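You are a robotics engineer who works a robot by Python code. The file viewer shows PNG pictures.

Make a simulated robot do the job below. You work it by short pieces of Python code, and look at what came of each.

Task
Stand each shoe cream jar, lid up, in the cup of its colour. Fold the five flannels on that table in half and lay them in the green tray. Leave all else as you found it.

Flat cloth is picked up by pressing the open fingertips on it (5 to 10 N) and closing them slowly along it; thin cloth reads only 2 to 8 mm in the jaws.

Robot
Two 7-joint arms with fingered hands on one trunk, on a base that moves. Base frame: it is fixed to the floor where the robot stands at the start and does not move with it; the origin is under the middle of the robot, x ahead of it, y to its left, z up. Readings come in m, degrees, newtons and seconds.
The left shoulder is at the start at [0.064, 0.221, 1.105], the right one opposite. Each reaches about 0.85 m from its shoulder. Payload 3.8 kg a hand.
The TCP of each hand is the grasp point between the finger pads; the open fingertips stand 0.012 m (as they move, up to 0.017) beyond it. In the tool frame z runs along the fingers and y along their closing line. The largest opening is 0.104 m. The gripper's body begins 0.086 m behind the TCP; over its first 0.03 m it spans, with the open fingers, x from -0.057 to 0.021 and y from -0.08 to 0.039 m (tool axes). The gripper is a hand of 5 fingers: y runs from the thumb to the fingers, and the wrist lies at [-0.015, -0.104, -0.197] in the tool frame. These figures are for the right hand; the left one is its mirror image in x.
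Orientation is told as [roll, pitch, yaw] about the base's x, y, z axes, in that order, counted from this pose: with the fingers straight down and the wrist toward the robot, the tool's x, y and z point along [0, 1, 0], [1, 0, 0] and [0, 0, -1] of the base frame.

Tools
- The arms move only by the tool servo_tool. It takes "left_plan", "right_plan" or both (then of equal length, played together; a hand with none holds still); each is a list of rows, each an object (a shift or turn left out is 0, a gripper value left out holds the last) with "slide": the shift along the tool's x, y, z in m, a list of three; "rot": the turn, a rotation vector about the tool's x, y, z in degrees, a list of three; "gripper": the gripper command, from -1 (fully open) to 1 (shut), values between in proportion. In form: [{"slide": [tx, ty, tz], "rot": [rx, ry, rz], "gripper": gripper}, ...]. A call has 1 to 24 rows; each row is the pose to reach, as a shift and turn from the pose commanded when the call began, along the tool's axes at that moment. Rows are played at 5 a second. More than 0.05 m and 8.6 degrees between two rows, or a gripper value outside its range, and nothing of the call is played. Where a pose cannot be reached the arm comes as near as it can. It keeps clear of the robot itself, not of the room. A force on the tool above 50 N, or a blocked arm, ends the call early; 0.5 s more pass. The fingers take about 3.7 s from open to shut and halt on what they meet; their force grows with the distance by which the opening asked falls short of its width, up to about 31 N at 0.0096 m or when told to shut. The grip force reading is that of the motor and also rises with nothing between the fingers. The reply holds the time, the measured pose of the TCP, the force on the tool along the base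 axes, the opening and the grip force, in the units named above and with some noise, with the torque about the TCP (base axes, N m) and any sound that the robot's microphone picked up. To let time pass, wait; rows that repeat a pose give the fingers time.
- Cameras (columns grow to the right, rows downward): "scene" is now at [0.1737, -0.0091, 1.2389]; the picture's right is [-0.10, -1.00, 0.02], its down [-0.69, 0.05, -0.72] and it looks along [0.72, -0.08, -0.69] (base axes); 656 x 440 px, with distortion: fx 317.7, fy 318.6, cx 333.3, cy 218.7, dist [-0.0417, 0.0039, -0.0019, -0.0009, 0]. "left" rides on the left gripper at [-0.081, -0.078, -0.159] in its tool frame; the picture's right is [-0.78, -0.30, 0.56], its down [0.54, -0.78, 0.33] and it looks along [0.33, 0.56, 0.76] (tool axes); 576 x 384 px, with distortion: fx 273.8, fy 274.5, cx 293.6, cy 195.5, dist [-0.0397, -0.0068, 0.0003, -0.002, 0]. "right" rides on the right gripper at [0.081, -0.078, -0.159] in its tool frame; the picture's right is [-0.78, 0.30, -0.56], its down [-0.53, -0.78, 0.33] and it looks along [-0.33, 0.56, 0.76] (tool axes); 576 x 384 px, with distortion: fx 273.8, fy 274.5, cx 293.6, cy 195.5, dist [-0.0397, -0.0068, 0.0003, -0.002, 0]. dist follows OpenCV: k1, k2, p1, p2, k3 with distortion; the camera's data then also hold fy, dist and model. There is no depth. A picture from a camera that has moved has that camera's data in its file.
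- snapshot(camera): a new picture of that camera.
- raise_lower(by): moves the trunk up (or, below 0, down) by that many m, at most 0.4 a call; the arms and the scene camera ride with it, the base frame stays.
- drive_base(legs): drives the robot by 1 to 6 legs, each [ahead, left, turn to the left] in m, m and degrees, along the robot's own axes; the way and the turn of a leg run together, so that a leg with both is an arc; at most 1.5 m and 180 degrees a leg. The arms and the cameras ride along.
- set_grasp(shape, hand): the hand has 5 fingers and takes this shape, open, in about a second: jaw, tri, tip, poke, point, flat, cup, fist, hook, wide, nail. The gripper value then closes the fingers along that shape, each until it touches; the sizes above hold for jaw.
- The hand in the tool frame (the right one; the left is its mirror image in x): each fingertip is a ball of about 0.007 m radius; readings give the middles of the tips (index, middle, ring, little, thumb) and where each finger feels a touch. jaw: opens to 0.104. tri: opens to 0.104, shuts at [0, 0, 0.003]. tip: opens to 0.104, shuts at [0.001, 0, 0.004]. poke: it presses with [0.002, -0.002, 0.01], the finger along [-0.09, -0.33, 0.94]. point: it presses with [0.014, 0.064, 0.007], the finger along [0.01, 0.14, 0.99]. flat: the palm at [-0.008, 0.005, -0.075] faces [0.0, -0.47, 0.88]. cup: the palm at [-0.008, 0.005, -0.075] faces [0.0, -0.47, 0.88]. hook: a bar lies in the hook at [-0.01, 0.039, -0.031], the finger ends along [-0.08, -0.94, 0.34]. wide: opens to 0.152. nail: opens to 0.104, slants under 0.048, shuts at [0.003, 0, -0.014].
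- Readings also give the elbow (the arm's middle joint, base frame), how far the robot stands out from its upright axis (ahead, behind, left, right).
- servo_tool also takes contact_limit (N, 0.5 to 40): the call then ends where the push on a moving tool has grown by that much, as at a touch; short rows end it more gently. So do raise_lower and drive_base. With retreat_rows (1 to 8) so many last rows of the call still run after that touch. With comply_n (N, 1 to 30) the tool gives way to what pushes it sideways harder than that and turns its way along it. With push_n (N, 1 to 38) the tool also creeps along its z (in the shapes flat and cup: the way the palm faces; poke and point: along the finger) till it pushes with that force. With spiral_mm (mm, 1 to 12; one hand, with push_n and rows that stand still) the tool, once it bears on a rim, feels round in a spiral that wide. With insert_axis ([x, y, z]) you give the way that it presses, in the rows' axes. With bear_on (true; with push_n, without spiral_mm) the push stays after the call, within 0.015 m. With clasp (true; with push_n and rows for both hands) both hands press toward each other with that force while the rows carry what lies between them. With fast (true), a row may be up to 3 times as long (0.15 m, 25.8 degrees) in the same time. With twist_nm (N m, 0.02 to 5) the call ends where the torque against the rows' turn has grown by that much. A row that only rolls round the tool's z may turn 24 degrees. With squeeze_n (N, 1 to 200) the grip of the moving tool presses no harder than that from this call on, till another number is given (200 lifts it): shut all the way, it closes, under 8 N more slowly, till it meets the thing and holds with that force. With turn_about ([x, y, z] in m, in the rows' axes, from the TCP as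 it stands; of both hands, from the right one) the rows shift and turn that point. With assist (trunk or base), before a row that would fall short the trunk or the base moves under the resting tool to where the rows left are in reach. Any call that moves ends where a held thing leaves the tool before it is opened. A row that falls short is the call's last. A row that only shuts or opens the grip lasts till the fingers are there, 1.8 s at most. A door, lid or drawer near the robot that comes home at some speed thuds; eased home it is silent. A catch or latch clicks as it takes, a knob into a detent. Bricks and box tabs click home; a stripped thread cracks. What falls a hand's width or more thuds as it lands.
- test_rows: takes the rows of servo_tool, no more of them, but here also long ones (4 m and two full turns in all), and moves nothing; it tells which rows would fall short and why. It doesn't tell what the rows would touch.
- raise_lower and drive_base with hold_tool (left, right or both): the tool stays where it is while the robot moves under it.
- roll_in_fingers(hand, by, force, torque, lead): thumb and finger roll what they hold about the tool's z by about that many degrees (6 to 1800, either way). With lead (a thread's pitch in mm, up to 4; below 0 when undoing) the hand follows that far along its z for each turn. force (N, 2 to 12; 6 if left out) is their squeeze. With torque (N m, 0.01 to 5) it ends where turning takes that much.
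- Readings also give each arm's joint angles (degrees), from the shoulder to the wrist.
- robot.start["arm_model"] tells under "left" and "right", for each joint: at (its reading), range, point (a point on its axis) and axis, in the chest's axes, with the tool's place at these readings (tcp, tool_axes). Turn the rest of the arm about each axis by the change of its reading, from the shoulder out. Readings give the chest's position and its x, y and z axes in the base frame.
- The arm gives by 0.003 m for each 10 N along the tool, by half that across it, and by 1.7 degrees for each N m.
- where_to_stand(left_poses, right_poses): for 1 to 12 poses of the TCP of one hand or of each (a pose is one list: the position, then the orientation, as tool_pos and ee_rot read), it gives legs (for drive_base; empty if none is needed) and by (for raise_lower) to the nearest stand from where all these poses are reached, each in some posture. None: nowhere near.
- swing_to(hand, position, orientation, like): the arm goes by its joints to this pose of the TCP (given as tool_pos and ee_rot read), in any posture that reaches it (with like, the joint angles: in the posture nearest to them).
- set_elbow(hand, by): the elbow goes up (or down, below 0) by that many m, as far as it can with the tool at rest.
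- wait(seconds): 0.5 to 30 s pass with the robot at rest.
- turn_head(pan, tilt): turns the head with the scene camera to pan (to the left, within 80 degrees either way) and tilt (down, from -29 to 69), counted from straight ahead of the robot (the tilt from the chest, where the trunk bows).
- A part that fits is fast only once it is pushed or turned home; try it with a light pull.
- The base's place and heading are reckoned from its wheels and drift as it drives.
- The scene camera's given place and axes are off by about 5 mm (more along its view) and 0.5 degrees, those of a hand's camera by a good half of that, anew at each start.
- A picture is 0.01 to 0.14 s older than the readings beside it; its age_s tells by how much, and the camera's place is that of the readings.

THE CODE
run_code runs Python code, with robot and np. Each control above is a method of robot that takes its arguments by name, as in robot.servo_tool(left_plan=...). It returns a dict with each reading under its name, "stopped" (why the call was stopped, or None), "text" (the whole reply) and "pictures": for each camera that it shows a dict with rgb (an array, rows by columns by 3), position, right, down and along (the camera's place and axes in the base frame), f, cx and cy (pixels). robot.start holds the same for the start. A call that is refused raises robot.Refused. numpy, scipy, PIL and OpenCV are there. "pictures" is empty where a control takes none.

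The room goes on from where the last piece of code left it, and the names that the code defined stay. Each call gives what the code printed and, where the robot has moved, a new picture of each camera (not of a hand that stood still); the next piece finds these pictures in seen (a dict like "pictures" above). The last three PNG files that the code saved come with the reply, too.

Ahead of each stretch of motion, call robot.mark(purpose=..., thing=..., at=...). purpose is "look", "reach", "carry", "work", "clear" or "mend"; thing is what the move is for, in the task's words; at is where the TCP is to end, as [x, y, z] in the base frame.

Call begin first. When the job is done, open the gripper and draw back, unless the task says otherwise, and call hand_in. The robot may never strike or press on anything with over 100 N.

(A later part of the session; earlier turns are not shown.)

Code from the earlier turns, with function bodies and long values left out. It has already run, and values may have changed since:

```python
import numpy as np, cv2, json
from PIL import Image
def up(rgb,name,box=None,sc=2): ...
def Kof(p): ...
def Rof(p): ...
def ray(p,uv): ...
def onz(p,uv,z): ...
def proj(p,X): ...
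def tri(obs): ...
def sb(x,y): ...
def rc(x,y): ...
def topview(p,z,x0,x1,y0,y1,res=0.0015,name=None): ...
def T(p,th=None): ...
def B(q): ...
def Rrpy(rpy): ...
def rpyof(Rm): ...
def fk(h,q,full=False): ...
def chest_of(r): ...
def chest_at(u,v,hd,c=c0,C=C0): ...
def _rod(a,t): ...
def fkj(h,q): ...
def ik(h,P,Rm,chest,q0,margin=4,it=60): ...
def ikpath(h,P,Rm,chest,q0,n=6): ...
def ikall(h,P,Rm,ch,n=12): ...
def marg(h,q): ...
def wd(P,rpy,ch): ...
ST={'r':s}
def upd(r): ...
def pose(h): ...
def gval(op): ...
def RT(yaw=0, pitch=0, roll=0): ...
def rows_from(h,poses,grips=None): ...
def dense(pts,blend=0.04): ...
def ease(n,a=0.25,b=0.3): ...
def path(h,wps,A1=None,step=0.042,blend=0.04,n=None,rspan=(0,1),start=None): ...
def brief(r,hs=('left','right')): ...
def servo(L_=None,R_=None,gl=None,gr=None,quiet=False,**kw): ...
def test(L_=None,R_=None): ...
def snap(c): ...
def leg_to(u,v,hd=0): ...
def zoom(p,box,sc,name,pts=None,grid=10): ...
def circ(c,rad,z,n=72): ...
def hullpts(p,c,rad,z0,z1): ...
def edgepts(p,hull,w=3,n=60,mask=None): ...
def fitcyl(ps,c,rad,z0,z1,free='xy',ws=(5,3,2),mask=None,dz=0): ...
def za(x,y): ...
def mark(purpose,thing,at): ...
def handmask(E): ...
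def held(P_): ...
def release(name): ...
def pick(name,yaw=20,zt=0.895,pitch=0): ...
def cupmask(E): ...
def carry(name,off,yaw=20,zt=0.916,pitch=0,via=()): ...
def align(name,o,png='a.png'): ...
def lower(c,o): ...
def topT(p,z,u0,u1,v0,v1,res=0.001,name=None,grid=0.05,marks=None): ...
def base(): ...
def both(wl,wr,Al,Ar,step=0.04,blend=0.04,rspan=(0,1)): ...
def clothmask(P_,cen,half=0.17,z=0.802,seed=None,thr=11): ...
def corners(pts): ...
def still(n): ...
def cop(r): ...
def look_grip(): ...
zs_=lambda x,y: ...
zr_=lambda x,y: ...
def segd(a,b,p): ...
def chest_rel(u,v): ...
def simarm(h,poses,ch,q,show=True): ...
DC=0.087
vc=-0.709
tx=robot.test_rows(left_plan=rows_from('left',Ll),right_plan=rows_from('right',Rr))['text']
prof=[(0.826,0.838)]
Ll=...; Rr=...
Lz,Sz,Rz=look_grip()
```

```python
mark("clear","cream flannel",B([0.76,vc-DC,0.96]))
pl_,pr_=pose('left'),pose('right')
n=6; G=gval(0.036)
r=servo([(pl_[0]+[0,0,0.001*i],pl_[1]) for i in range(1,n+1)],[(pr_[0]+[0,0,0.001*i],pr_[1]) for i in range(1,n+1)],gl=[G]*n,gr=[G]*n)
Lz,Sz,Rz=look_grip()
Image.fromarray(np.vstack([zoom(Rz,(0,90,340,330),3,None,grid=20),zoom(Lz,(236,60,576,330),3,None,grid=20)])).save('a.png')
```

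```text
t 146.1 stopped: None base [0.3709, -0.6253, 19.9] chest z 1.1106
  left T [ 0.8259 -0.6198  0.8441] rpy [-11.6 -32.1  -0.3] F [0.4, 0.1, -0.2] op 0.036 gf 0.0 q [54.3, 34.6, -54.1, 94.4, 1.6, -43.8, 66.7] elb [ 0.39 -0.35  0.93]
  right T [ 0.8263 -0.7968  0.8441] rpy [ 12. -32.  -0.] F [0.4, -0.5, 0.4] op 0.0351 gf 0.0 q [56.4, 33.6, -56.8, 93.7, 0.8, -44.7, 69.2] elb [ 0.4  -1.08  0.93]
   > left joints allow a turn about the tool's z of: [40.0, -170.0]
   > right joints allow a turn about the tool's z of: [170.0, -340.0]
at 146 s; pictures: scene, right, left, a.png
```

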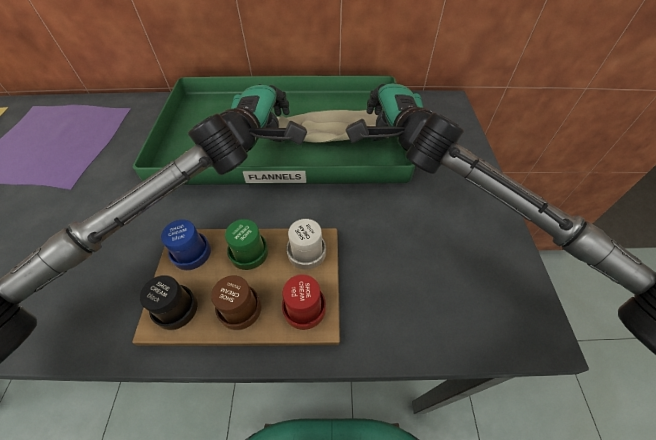

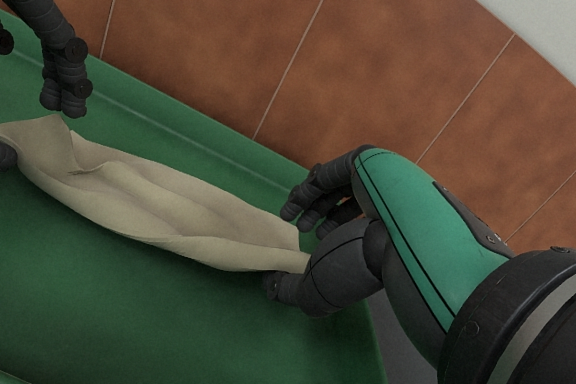

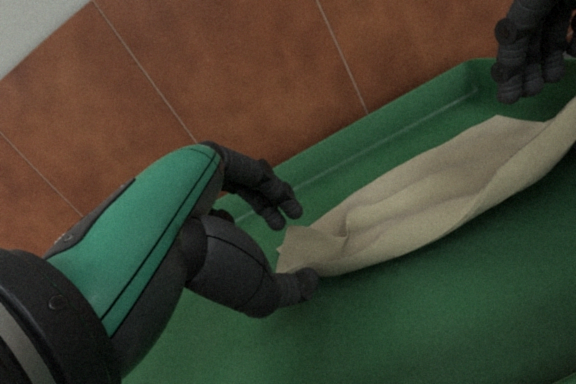

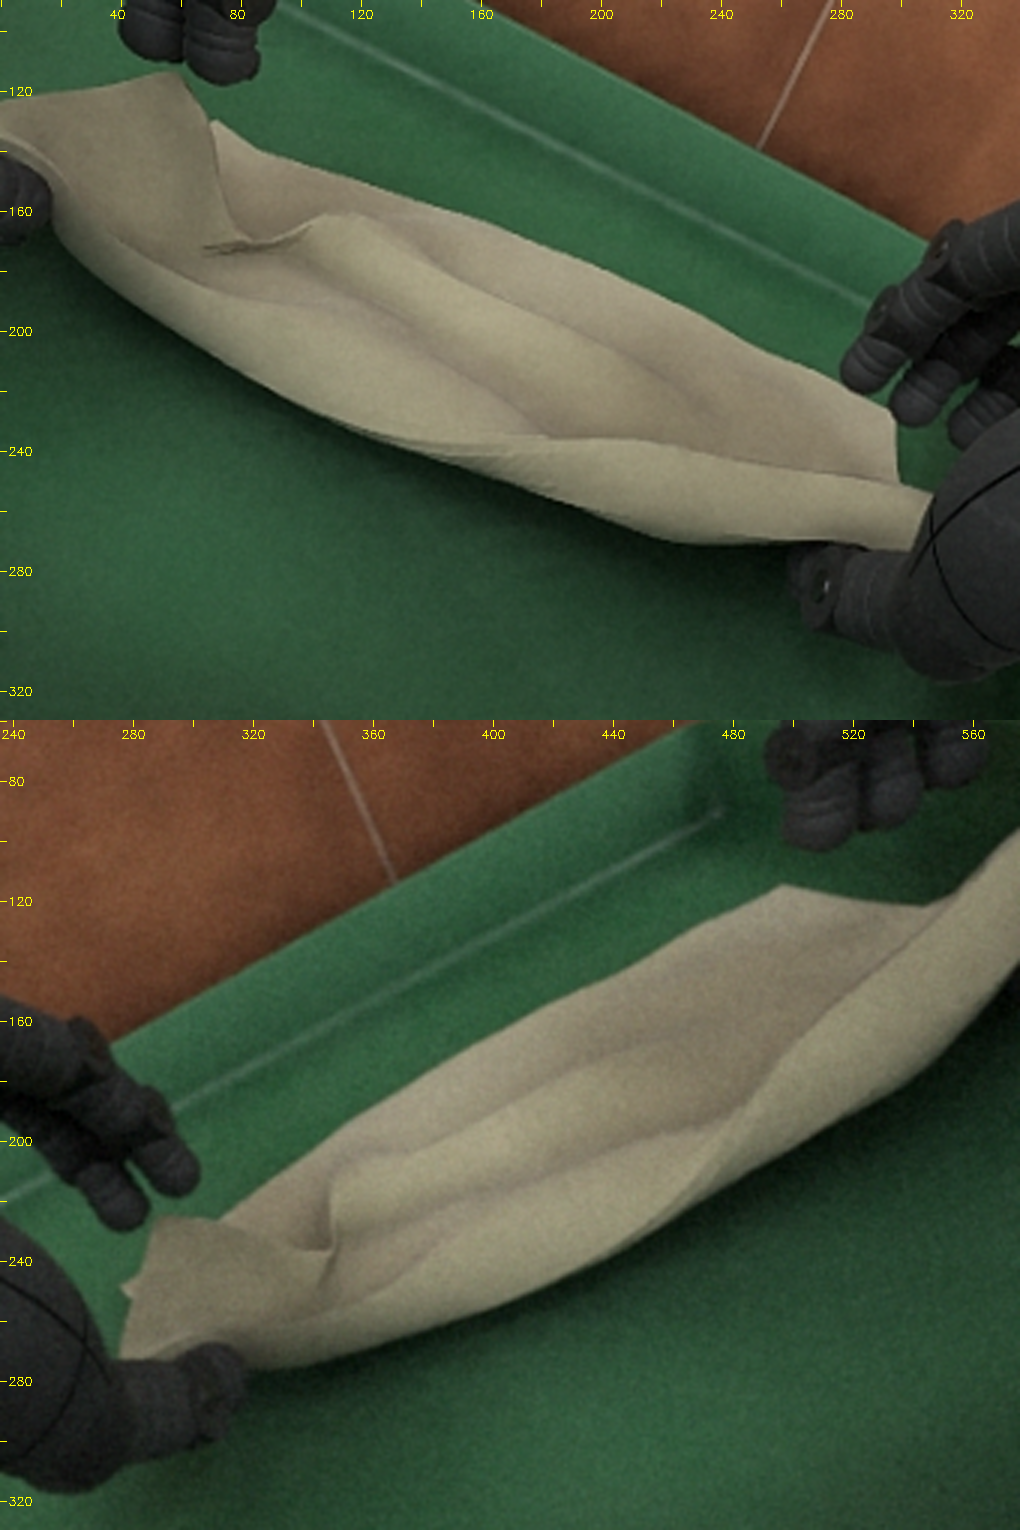

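```python
prof=[(0.785,0.848),(0.765,0.885),(0.74,0.965)]
Ll,Rr=both([B([u,vc+DC+0.002+0.015*(z>0.9),z]) for u,z in prof],[B([u,vc-DC-0.015*(z>0.9),z]) for u,z in prof],RT(0,-15,-8),RT(0,-15,8),step=0.022,blend=0.02,rspan=(0.3,1))
r=servo(Ll,Rr)
Lz,Sz,Rz=look_grip()
def look_tray(v0=-0.88,v1=-0.55,u0=0.72,u1=1.02,z=0.808):
    Image.fromarray(np.hstack([topT(P_,z,u0,u1,v0,v1,res=0.0007,marks=[]) for P_ in (Lz,Sz,Rz)])).save('b.png')
look_tray(); zoom(Sz,(255,70,425,180),7,'a.png');
```

```text
t 148.5 stopped: None base [0.3709, -0.6253, 19.9] chest z 1.111
  left T [ 0.7402 -0.6055  0.9648] rpy [ -8.3 -14.9   0.2] F [0.7, 0.2, -0.1] op 0.036 gf 0.0 q [67.2, 40.2, -47.4, 112.9, 33.4, -79.5, 55.3] elb [ 0.41 -0.32  0.99]
  right T [ 0.739  -0.8108  0.9651] rpy [  8.2 -15.2   0.4] F [0.1, -0.5, 0.3] op 0.0351 gf 0.0 q [69.0, 39.2, -49.8, 112.6, 33.0, -79.4, 56.5] elb [ 0.42 -1.1   0.99]
   > left joints allow a turn about the tool's z of: [210.0, -120.0]
   > right joints allow a turn about the tool's z of: [120.0, -210.0]
at 148 s; pictures: scene, right, left, b.png, a.png
```

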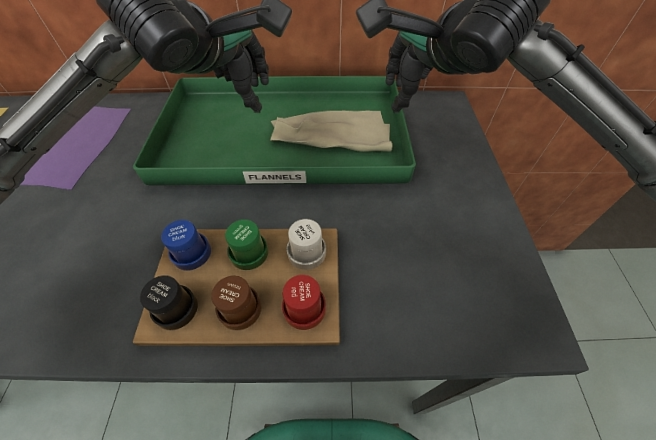

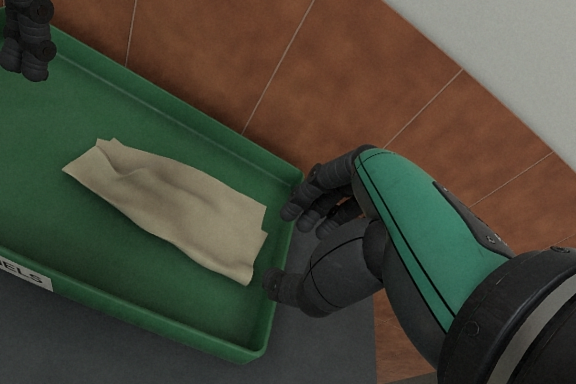

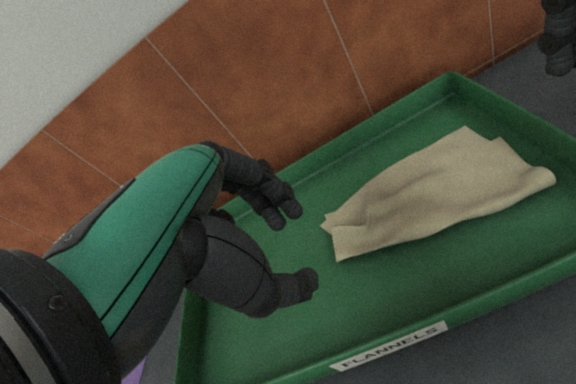

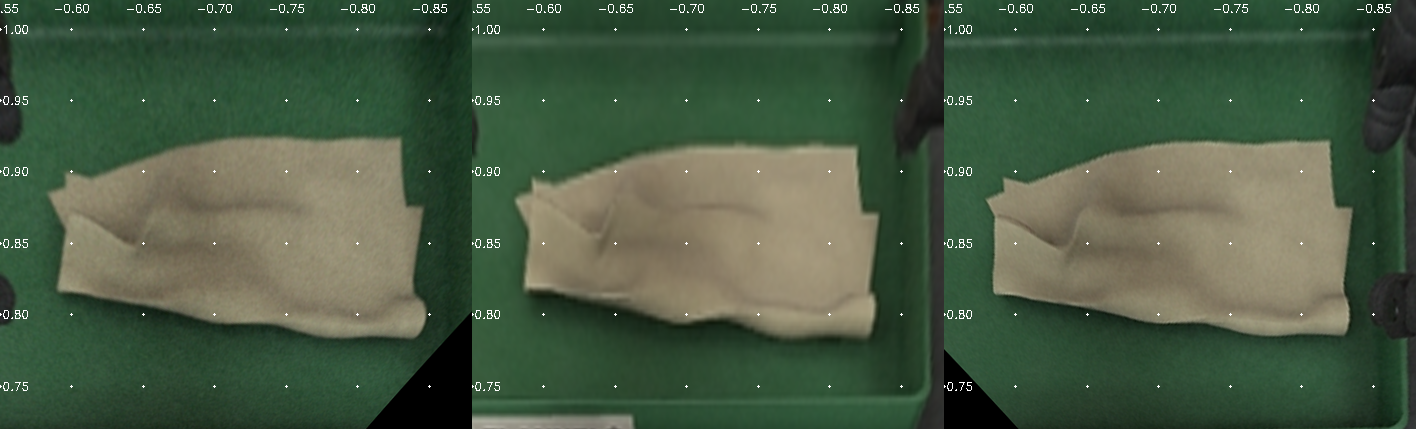

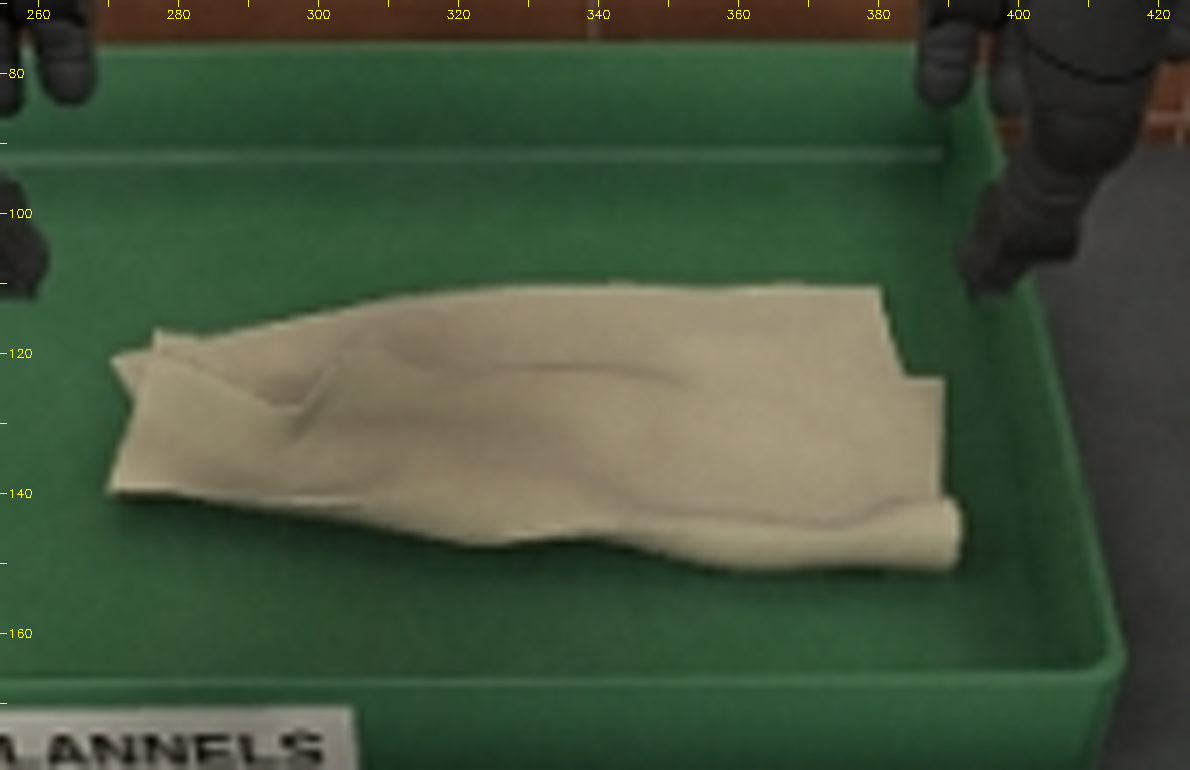

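```python
def avg(c,n=4):
    ps=[snap(c) for _ in range(n)]; p=dict(ps[-1]); p['rgb']=np.mean([q['rgb'].astype(float) for q in ps],0).round().astype(np.uint8); return p
def enh(im,lo=60,hi=190): return np.clip((im.astype(float)-lo)*255/(hi-lo),0,255).astype(np.uint8)
La,Ra,Sa=avg('left'),avg('right'),avg('scene')
Image.fromarray(enh(zoom(Ra,(50,120,290,300),5,None))).save('a.png')
Image.fromarray(enh(zoom(La,(305,110,570,275),5,None))).save('b.png')
print(ST['r']['clock'])
```

```text
148.5
at 148 s; pictures: a.png, b.png
```

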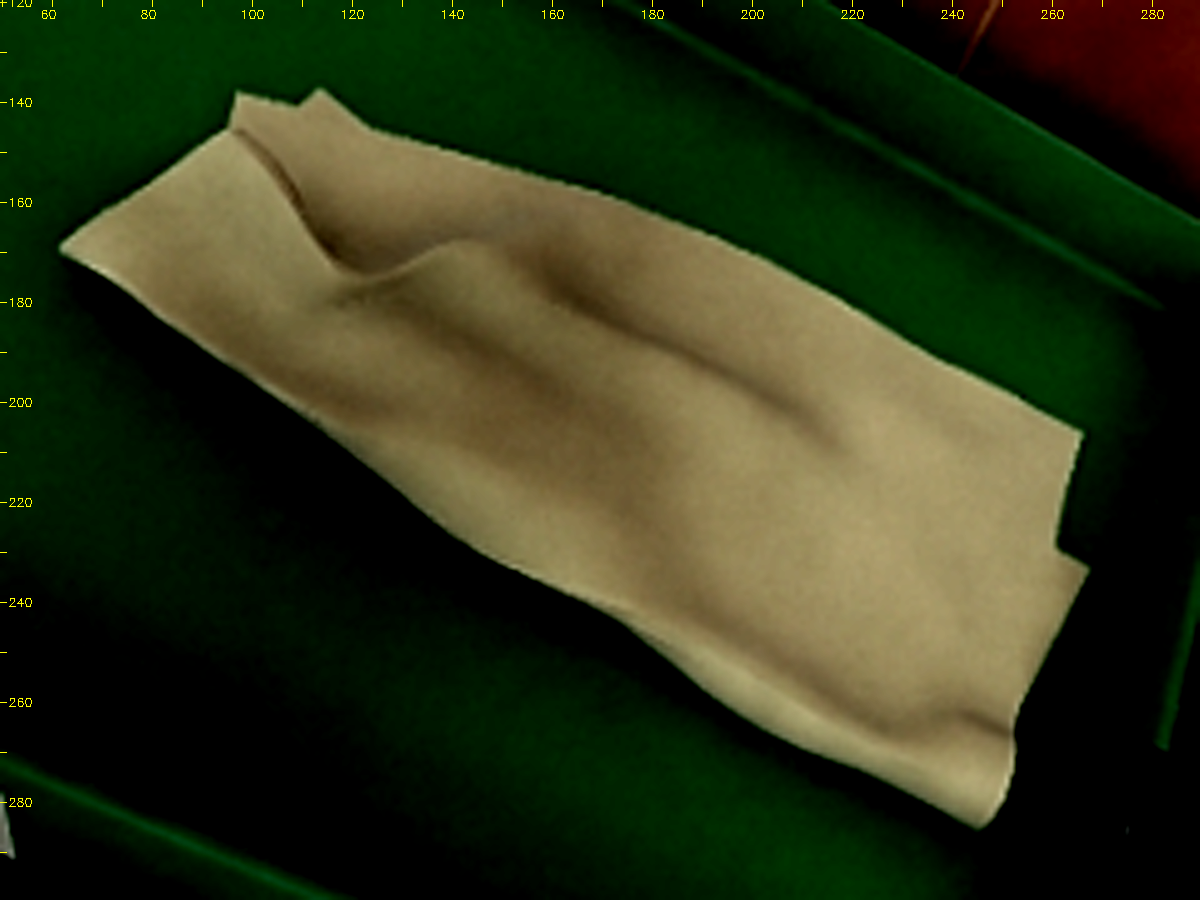

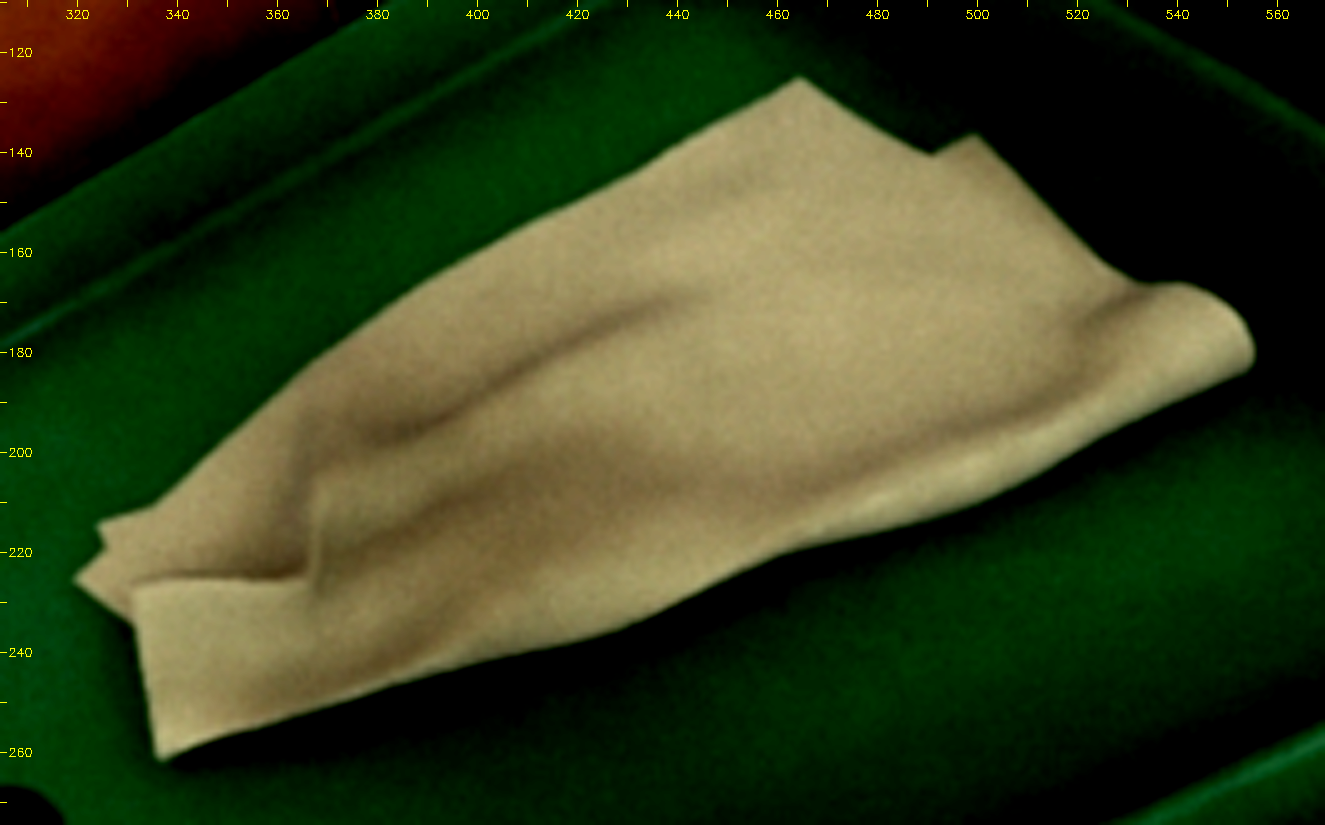

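```python
for nm,a,b in (('pleat edge',(96,145),(331,226)),('pleat in',(122,174),(366,224)),('fold left',(61.5,169),(336.5,261.5)),('corner a',(97,138),(319.5,225.3)),('corner b',(113.5,137.5),(324,214.3)),('top right',(266,206),(464.5,125)),('bot right',(267,233.5),(499.5,136.5)),('fold right',(246,285),(555,182))):
    X,e=tri([(Ra,a),(La,b)]); print(nm,T(X),e)
```

```text
pleat edge [ 0.8372 -0.6084  0.8488] [array([ 0.6, -1. ]), array([0.5, 1. ])]
pleat in [ 0.8257 -0.6468  0.838 ] [array([ 0. , -0.1]), array([0. , 0.1])]
fold left [ 0.8041 -0.5948  0.8262] [array([ 0.3, -0.5]), array([0.2, 0.4])]
corner a [ 0.8676 -0.5886  0.8249] [array([ 0.6, -1.1]), array([0.5, 1. ])]
corner b [ 0.8828 -0.5996  0.8237] [array([ 0.6, -1.2]), array([0.6, 1. ])]
top right [ 0.8916 -0.8126  0.8386] [array([ 0.2, -0.4]), array([0.2, 0.4])]
bot right [ 0.8485 -0.8268  0.8382] [array([ 0.1, -0.3]), array([0.2, 0.4])]
fold right [ 0.7683 -0.8221  0.8395] [array([-0.4,  0.7]), array([-0.5, -0.7])]
at 148 s; pictures: none, as the robot has not moved
```

```python
za2=lambda x,y:(255+(x+.5)/7-.5,70+(y+.5)/7-.5)
for nm,a,b,c_ in (('pleat edge',(96,145),(331,226),(152,355)),('pleat in',(122,174),(366,224),(298,408)),('fold left',(61.5,169),(336.5,261.5),(108,491)),('corner a',(97,138),(319.5,225.3),(110,356)),('corner b',(113.5,137.5),(324,214.3),(155,328)),('top right',(266,206),(464.5,125),(879,287)),('bot right',(267,233.5),(499.5,136.5),(945,380)),('fold right',(246,285),(555,182),(958,567))):
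    X,e=tri([(Ra,a),(Sa,za2(*c_))]); Y,e2=tri([(La,b),(Sa,za2(*c_))]); print(nm,T(X),e[0],T(Y),e2[0])
```

```text
pleat edge [ 0.8499 -0.5992  0.8313] [-0.   0.1] [ 0.8588 -0.6003  0.825 ] [-1.9  1.1]
pleat in [ 0.8366 -0.6414  0.823 ] [0.2 0.4] [ 0.8365 -0.6439  0.8232] [-1.3  1.1]
fold left [ 0.8117 -0.588   0.8132] [0.1 0.2] [ 0.8156 -0.589   0.8097] [-1.3  0.6]
corner a [ 0.8787 -0.5804  0.81  ] [-0.1 -0.1] [ 0.8899 -0.58    0.802 ] [-1.4  0.7]
corner b [ 0.8937 -0.5924  0.8094] [-0.1 -0.1] [ 0.9065 -0.5919  0.8006] [-1.2  0.7]
top right [ 0.9311 -0.8214  0.7985] [0.  0.1] [ 0.9076 -0.8197  0.8188] [-0.7  3.3]
bot right [ 0.8799 -0.8369  0.8003] [0. 0.] [ 0.8632 -0.8357  0.8168] [-1.   3.5]
fold right [ 0.7885 -0.8305  0.8048] [-0.4 -0.1] [ 0.7753 -0.8293  0.8199] [-1.8  3.8]
at 148 s; pictures: none, as the robot has not moved
```

```python
mark("mend","cream flannel",B([0.8565,-0.607,0.82]))
r=upd(robot.set_grasp(shape='jaw',hand='left'))
pl=path('left',[B([0.8565,-0.607,0.90]),B([0.8565,-0.607,0.845])],RT(0,1.5,0),step=0.017,blend=0.04,rspan=(0,0.8)); print(len(pl))
tx=robot.test_rows(left_plan=rows_from('left',pl))['text']; print(tx[:100])
if tx.startswith('every'):
    r=servo(L_=pl,gl=[gval(0.029)]*len(pl))
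    La,Ra,Sa=snap('left'),snap('right'),snap('scene')
    Image.fromarray(np.hstack([zoom(La,(230,170,420,340),4,None),zoom(Ra,(30,70,200,240),4,None)])).save('a.png')
```

```text
14
every row is in reach
left fingertips at the last pose, as now bent (base frame): [[1.066, -0.263, 0
t 152.9 stopped: None base [0.3709, -0.6253, 19.9] chest z 1.1108
  left T [ 0.8565 -0.6069  0.8458] rpy [0.2 1.5 0.3] F [0.8, -0.4, -0.3] op 0.0287 gf 0.0 q [77.4, 16.7, -55.6, 60.5, 36.3, -70.9, 35.6] elb [ 0.47 -0.43  1.  ]
   > left joints allow a turn about the tool's z of: [60.0, -50.0]
at 153 s; pictures: scene, left, a.png
```

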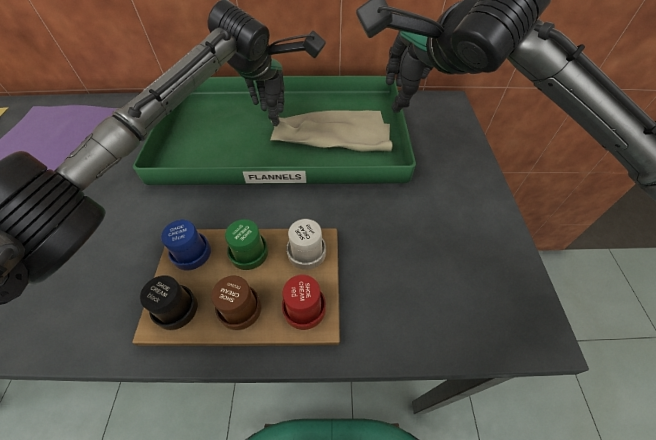

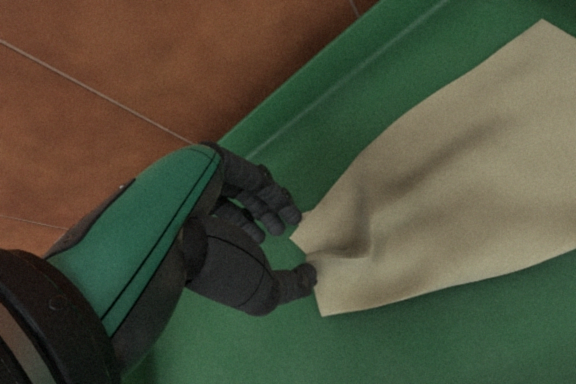

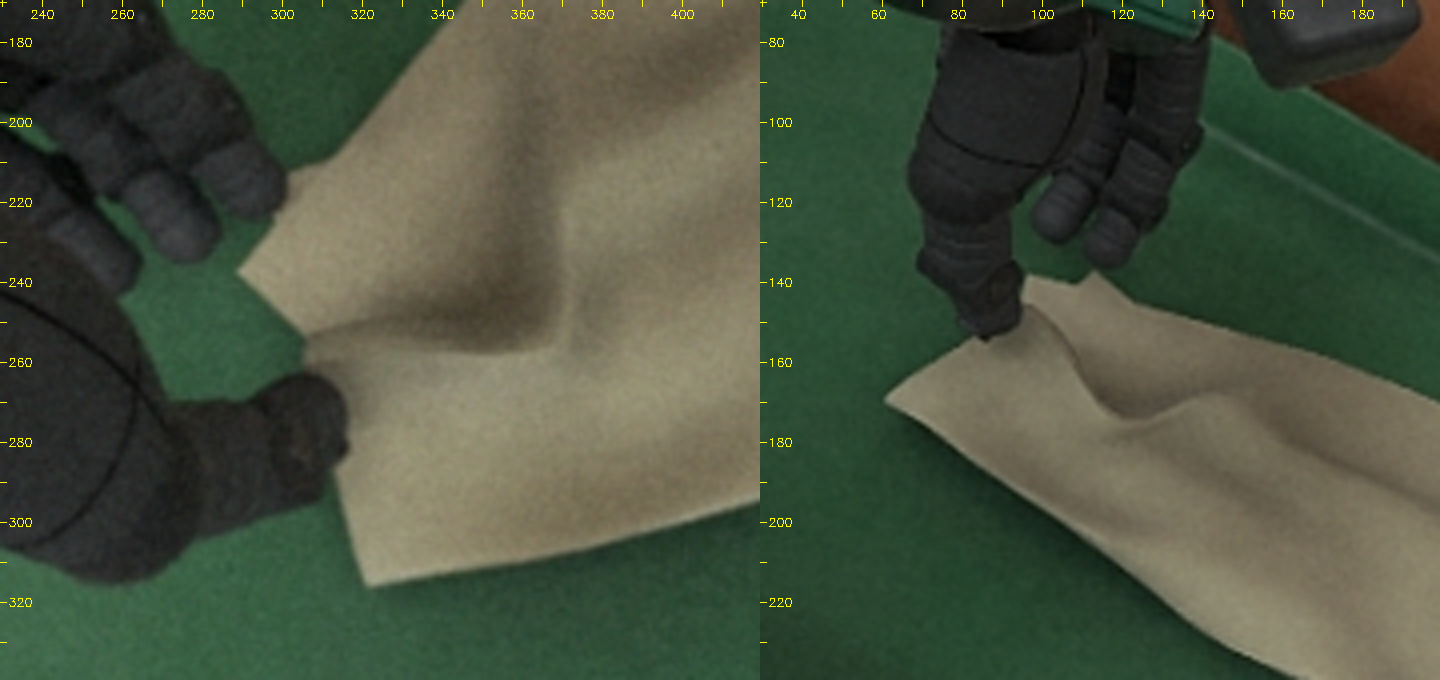

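```python
p,A=pose('left'); tips=p+np.array(ST['r']['left_fingertips'])@A.T; print(T(tips))
land=tips[[0,1,4]].copy(); land[:,2]=0.808; land+=B([0,-0.006,0])
def marks(P_,box,sc,pts3):
    im=zoom(P_,box,sc,None)
    for u,v in proj(P_,np.array(pts3)): cv2.drawMarker(im,(int((u-box[0]+.5)*sc),int((v-box[1]+.5)*sc)),(255,0,0),cv2.MARKER_CROSS,12,2)
    return im
Image.fromarray(np.hstack([marks(La,(230,170,420,340),4,land),marks(Ra,(30,70,200,240),4,land)])).save('a.png')
```

```text
[[ 0.8768 -0.6131  0.8409]
 [ 0.8766 -0.5956  0.8416]
 [ 0.8781 -0.5792  0.8452]
 [ 0.8809 -0.5637  0.8578]
 [ 0.8334 -0.6068  0.8435]]
at 153 s; pictures: a.png
```

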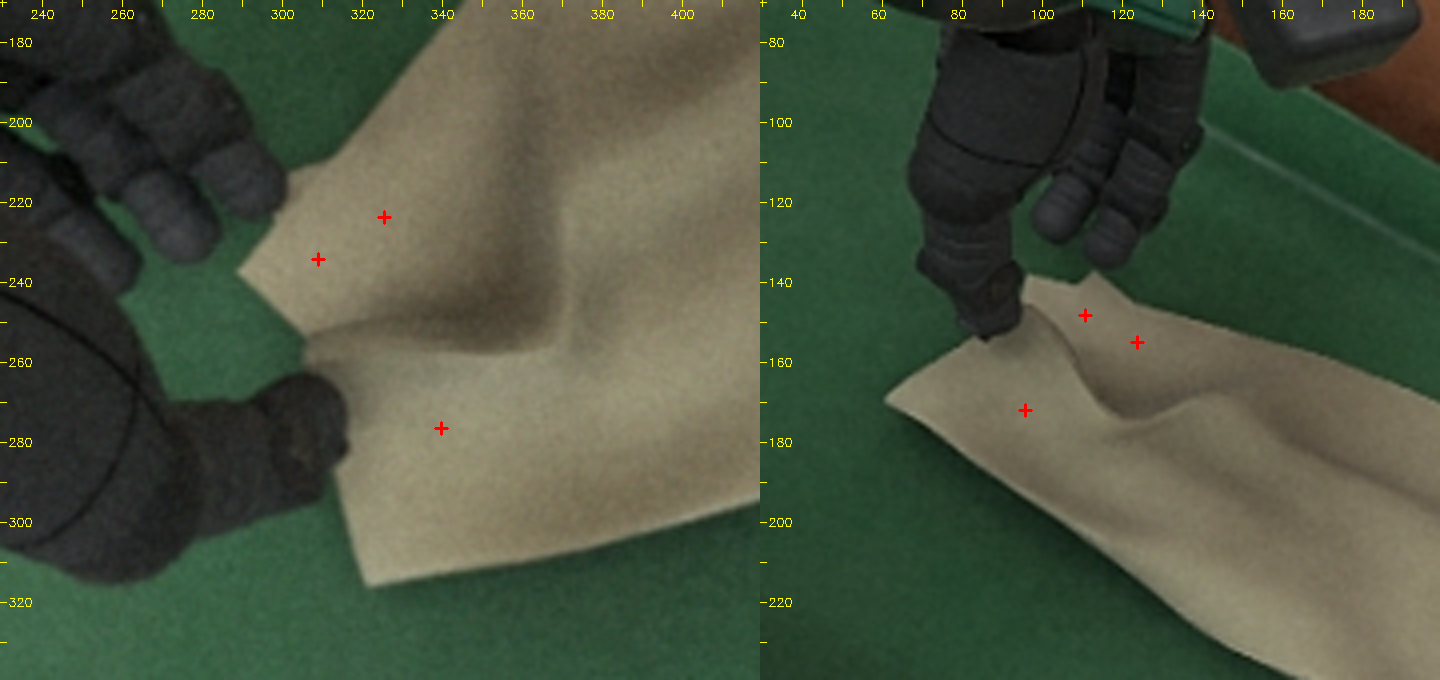

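```python
A=RT(0,1.5,0)
r=servo(L_=[(B([0.857,-0.613,z]),A) for z in (0.839,0.831,0.824)],quiet=True)
r=servo(L_=[pose('left')]*5,push_n=4); cop(r)
La,Ra=snap('left'),snap('right'); i1=np.hstack([zoom(La,(230,170,420,340),3,None),zoom(Ra,(30,70,200,240),3,None)])
p,A=pose('left'); n=9
r=servo(L_=[(p+B([-0.025*i/n,0,0]),A) for i in range(1,n+1)],gl=[gval(0.079)]*n,push_n=4); cop(r); print(r['left_fingertips'])
La,Ra=snap('left'),snap('right'); i2=np.hstack([zoom(La,(230,170,420,340),3,None),zoom(Ra,(30,70,200,240),3,None)])
Image.fromarray(np.vstack([i1,i2])).save('a.png')
```

```text
t 155.2 stopped: None base [0.3709, -0.6253, 19.9] chest z 1.1107
  left T [ 0.8568 -0.6131  0.8224] rpy [-0.3  1.3 -0.2] F [-0.6, 0.3, 3.7] op 0.029 gf 0.0 q [75.5, 15.8, -55.9, 58.8, 35.4, -67.8, 35.6] elb [ 0.47 -0.44  1.  ]
   > left joints allow a turn about the tool's z of: [50.0, -50.0]
left F [-0.4609  0.4874  3.7   ] M [0.   0.   0.02] cop u,v [ 0.0014 -0.0014]
right F [ 0.1448 -0.4786  0.3   ] M [0.0393 0.0495 0.05  ] cop u,v [-0.1704  0.1487]
t 157.5 stopped: None base [0.3709, -0.6253, 19.9] chest z 1.1107
  left T [ 0.832  -0.6129  0.8219] rpy [-0.3  1.  -0.2] F [0.8, 0.8, 3.9] op 0.0629 gf 0.8 q [72.1, 20.2, -55.8, 69.2, 34.0, -71.1, 39.5] elb [ 0.46 -0.42  0.98]
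   > left joints allow a turn about the tool's z of: [70.0, -60.0]
left F [1.0257 0.4774 3.9   ] M [-0.0266 -0.1606 -0.01  ] cop u,v [ 0.0383 -0.0082]
right F [ 0.1448 -0.4786  0.2   ] M [0.0487 0.0461 0.05  ] cop u,v [-0.2384  0.27  ]
[[-0.0057, 0.0404, 0.0033], [0.0113, 0.0439, 0.0033], [0.0266, 0.0367, 0.0004], [0.0436, 0.0372, -0.0121], [-0.0003, -0.0353, 0.0025]]
at 158 s; pictures: scene, left, a.png
```

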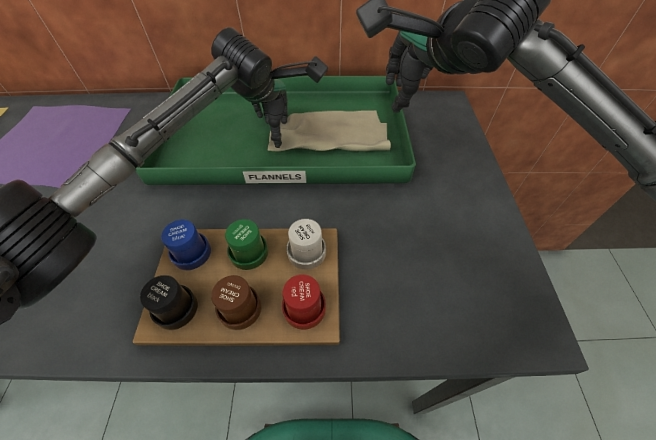

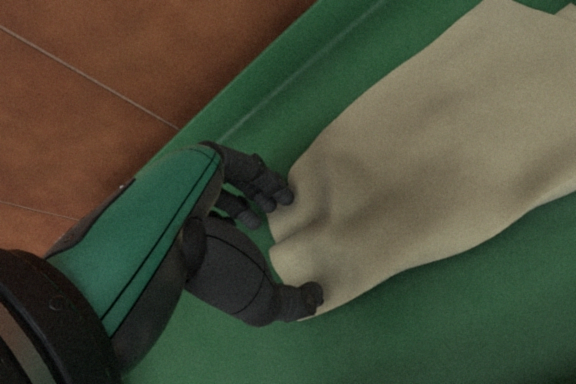

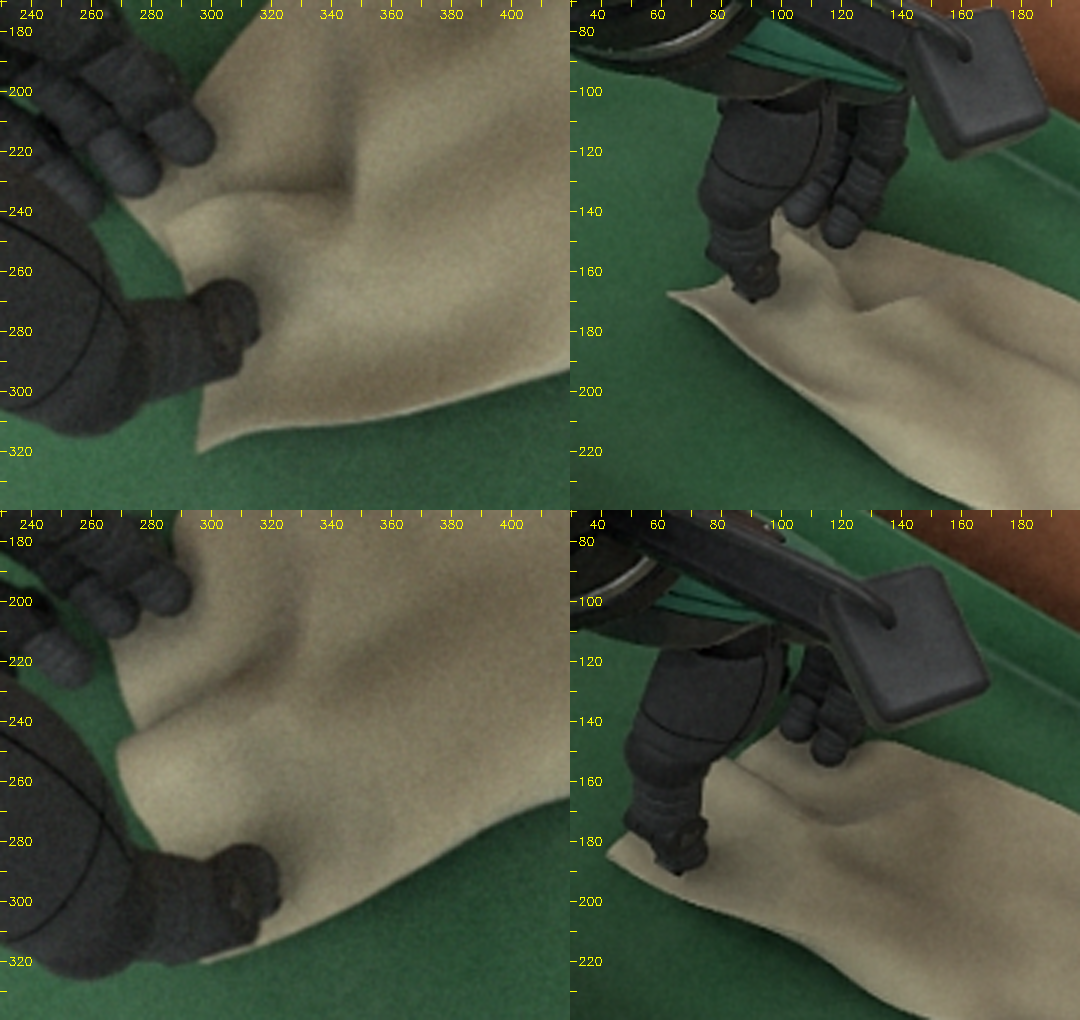

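```python
Lz,Rz,Sz=snap('left'),snap('right'),snap('scene'); look_tray(); zoom(Rz,(20,100,300,300),4,'a.png',grid=20)
print(robot.test_rows(left_plan=[{'slide':[0,0,0]}])['text'])
```

```text
every row is in reach
left fingertips at the last pose, as now bent (base frame): [[1.03, -0.282, 0.814], [1.027, -0.266, 0.815], [1.015, -0.253, 0.818], [1.011, -0.238, 0.83], [0.957, -0.303, 0.817]]
at 158 s; pictures: scene, b.png, a.png
```

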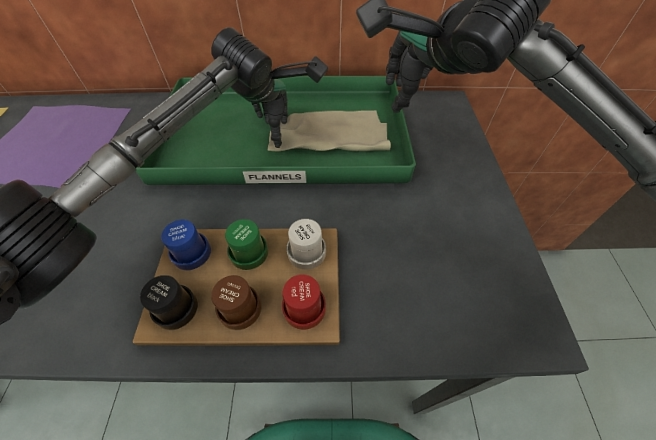

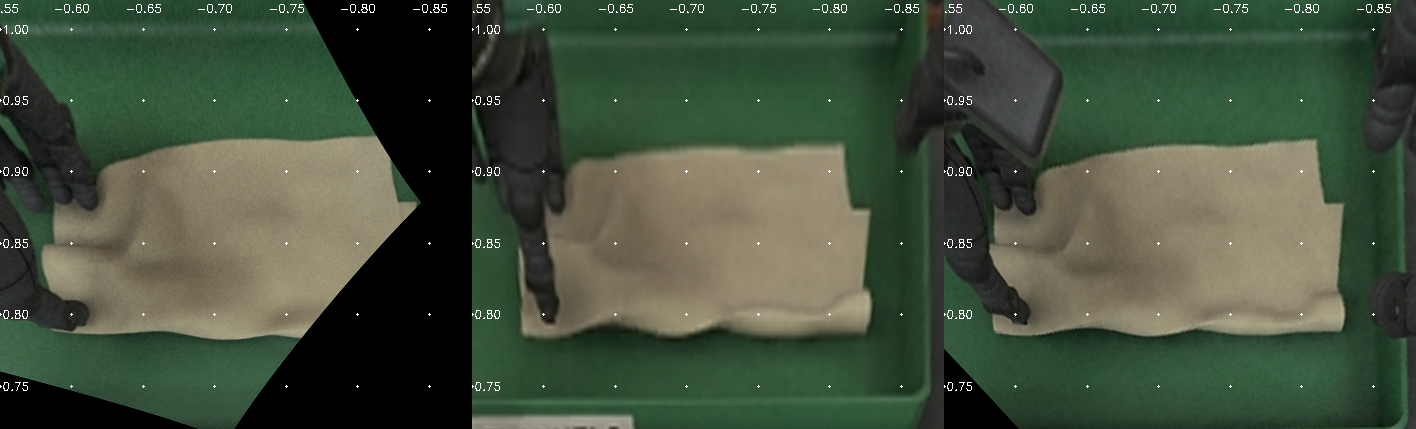

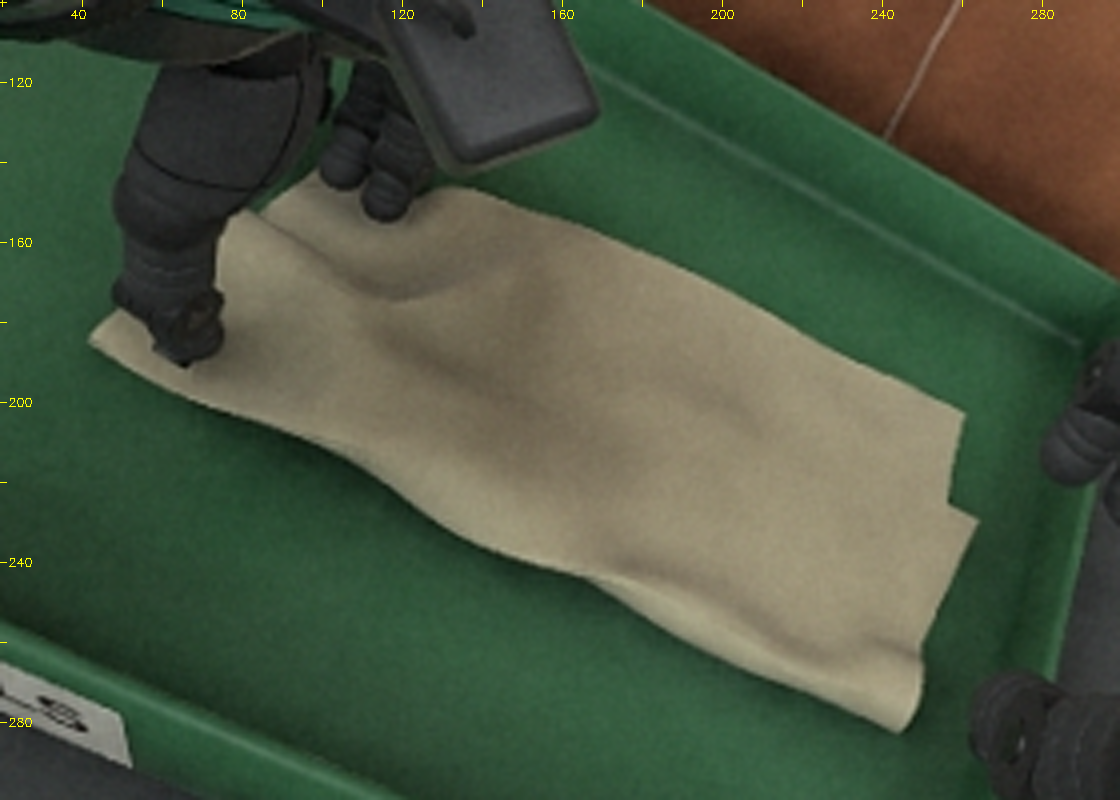

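```python
mark("mend","cream flannel",B([0.80,-0.778,0.82]))
A=RT(30,0,0)
pp=path('right',[B([0.842,-0.778,0.90]),B([0.842,-0.778,0.824])],A,step=0.025,blend=0.04,rspan=(0,0.6)); print(len(pp))
tx=robot.test_rows(right_plan=rows_from('right',pp))['text']; print(tx[:100])
if tx.startswith('every'):
    r=servo(R_=pp,gr=[gval(0.014)]*len(pp))
    r=servo(R_=[pose('right')]*4,push_n=2); cop(r)
    Lz,Rz=snap('left'),snap('right'); i1=zoom(Rz,(150,130,400,340),3,None)
    p,A=pose('right'); n=6
    r=servo(R_=[(p+B([-0.03*i/n,0,0]),A) for i in range(1,n+1)],push_n=2); cop(r)
    Lz,Rz,Sz=snap('left'),snap('right'),snap('scene'); look_tray()
    Image.fromarray(np.hstack([i1,zoom(Rz,(150,130,400,340),3,None)])).save('a.png')
```

```text
11
every row is in reach
right fingertips at the last pose, as now bent (base frame): [[1.069, -0.42, 0
t 160.4 stopped: None base [0.3709, -0.6253, 19.9] chest z 1.1102
  right T [ 0.8419 -0.7791  0.8235] rpy [ 0.1  0.3 29.7] F [0.2, -0.6, 0.6] op 0.0148 gf 0.1 q [76.3, 17.0, -57.0, 58.4, 54.9, -60.4, 2.9] elb [ 0.47 -1.    1.  ]
   > right joints allow a turn about the tool's z of: [80.0, -30.0]
t 161.4 stopped: None base [0.3709, -0.6253, 19.9] chest z 1.1102
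  right T [ 0.8414 -0.7792  0.8211] rpy [ 0.1  0.3 29.7] F [0.1, -0.5, 0.5] op 0.0148 gf 0.1 q [76.1, 17.0, -57.0, 58.3, 54.8, -60.2, 2.9] elb [ 0.47 -1.    1.  ]
   > right joints allow a turn about the tool's z of: [80.0, -30.0]
left F [1.239  0.1868 4.    ] M [-0.0172 -0.164   0.    ] cop u,v [ 0.0376 -0.0048]
right F [-0.0774 -0.504   0.5   ] M [0.0513 0.0239 0.01  ] cop u,v [-0.046   0.1137]
t 163.1 stopped: None base [0.3709, -0.6253, 19.9] chest z 1.1102
  right T [ 0.8119 -0.7788  0.818 ] rpy [ 0.1  0.2 29.7] F [0.3, -0.3, 0.7] op 0.0148 gf 0.0 q [72.3, 22.2, -57.2, 70.2, 52.3, -62.2, 8.9] elb [ 0.46 -1.02  0.98]
   > right joints allow a turn about the tool's z of: [100.0, -50.0]
left F [1.239  0.1868 4.    ] M [-0.0352 -0.1256 -0.02  ] cop u,v [ 0.028  -0.0093]
right F [ 0.179  -0.3846  0.7   ] M [ 0.0598 -0.0112  0.01  ] cop u,v [0.0131 0.0915]
at 163 s; pictures: scene, right, b.png, a.png
```

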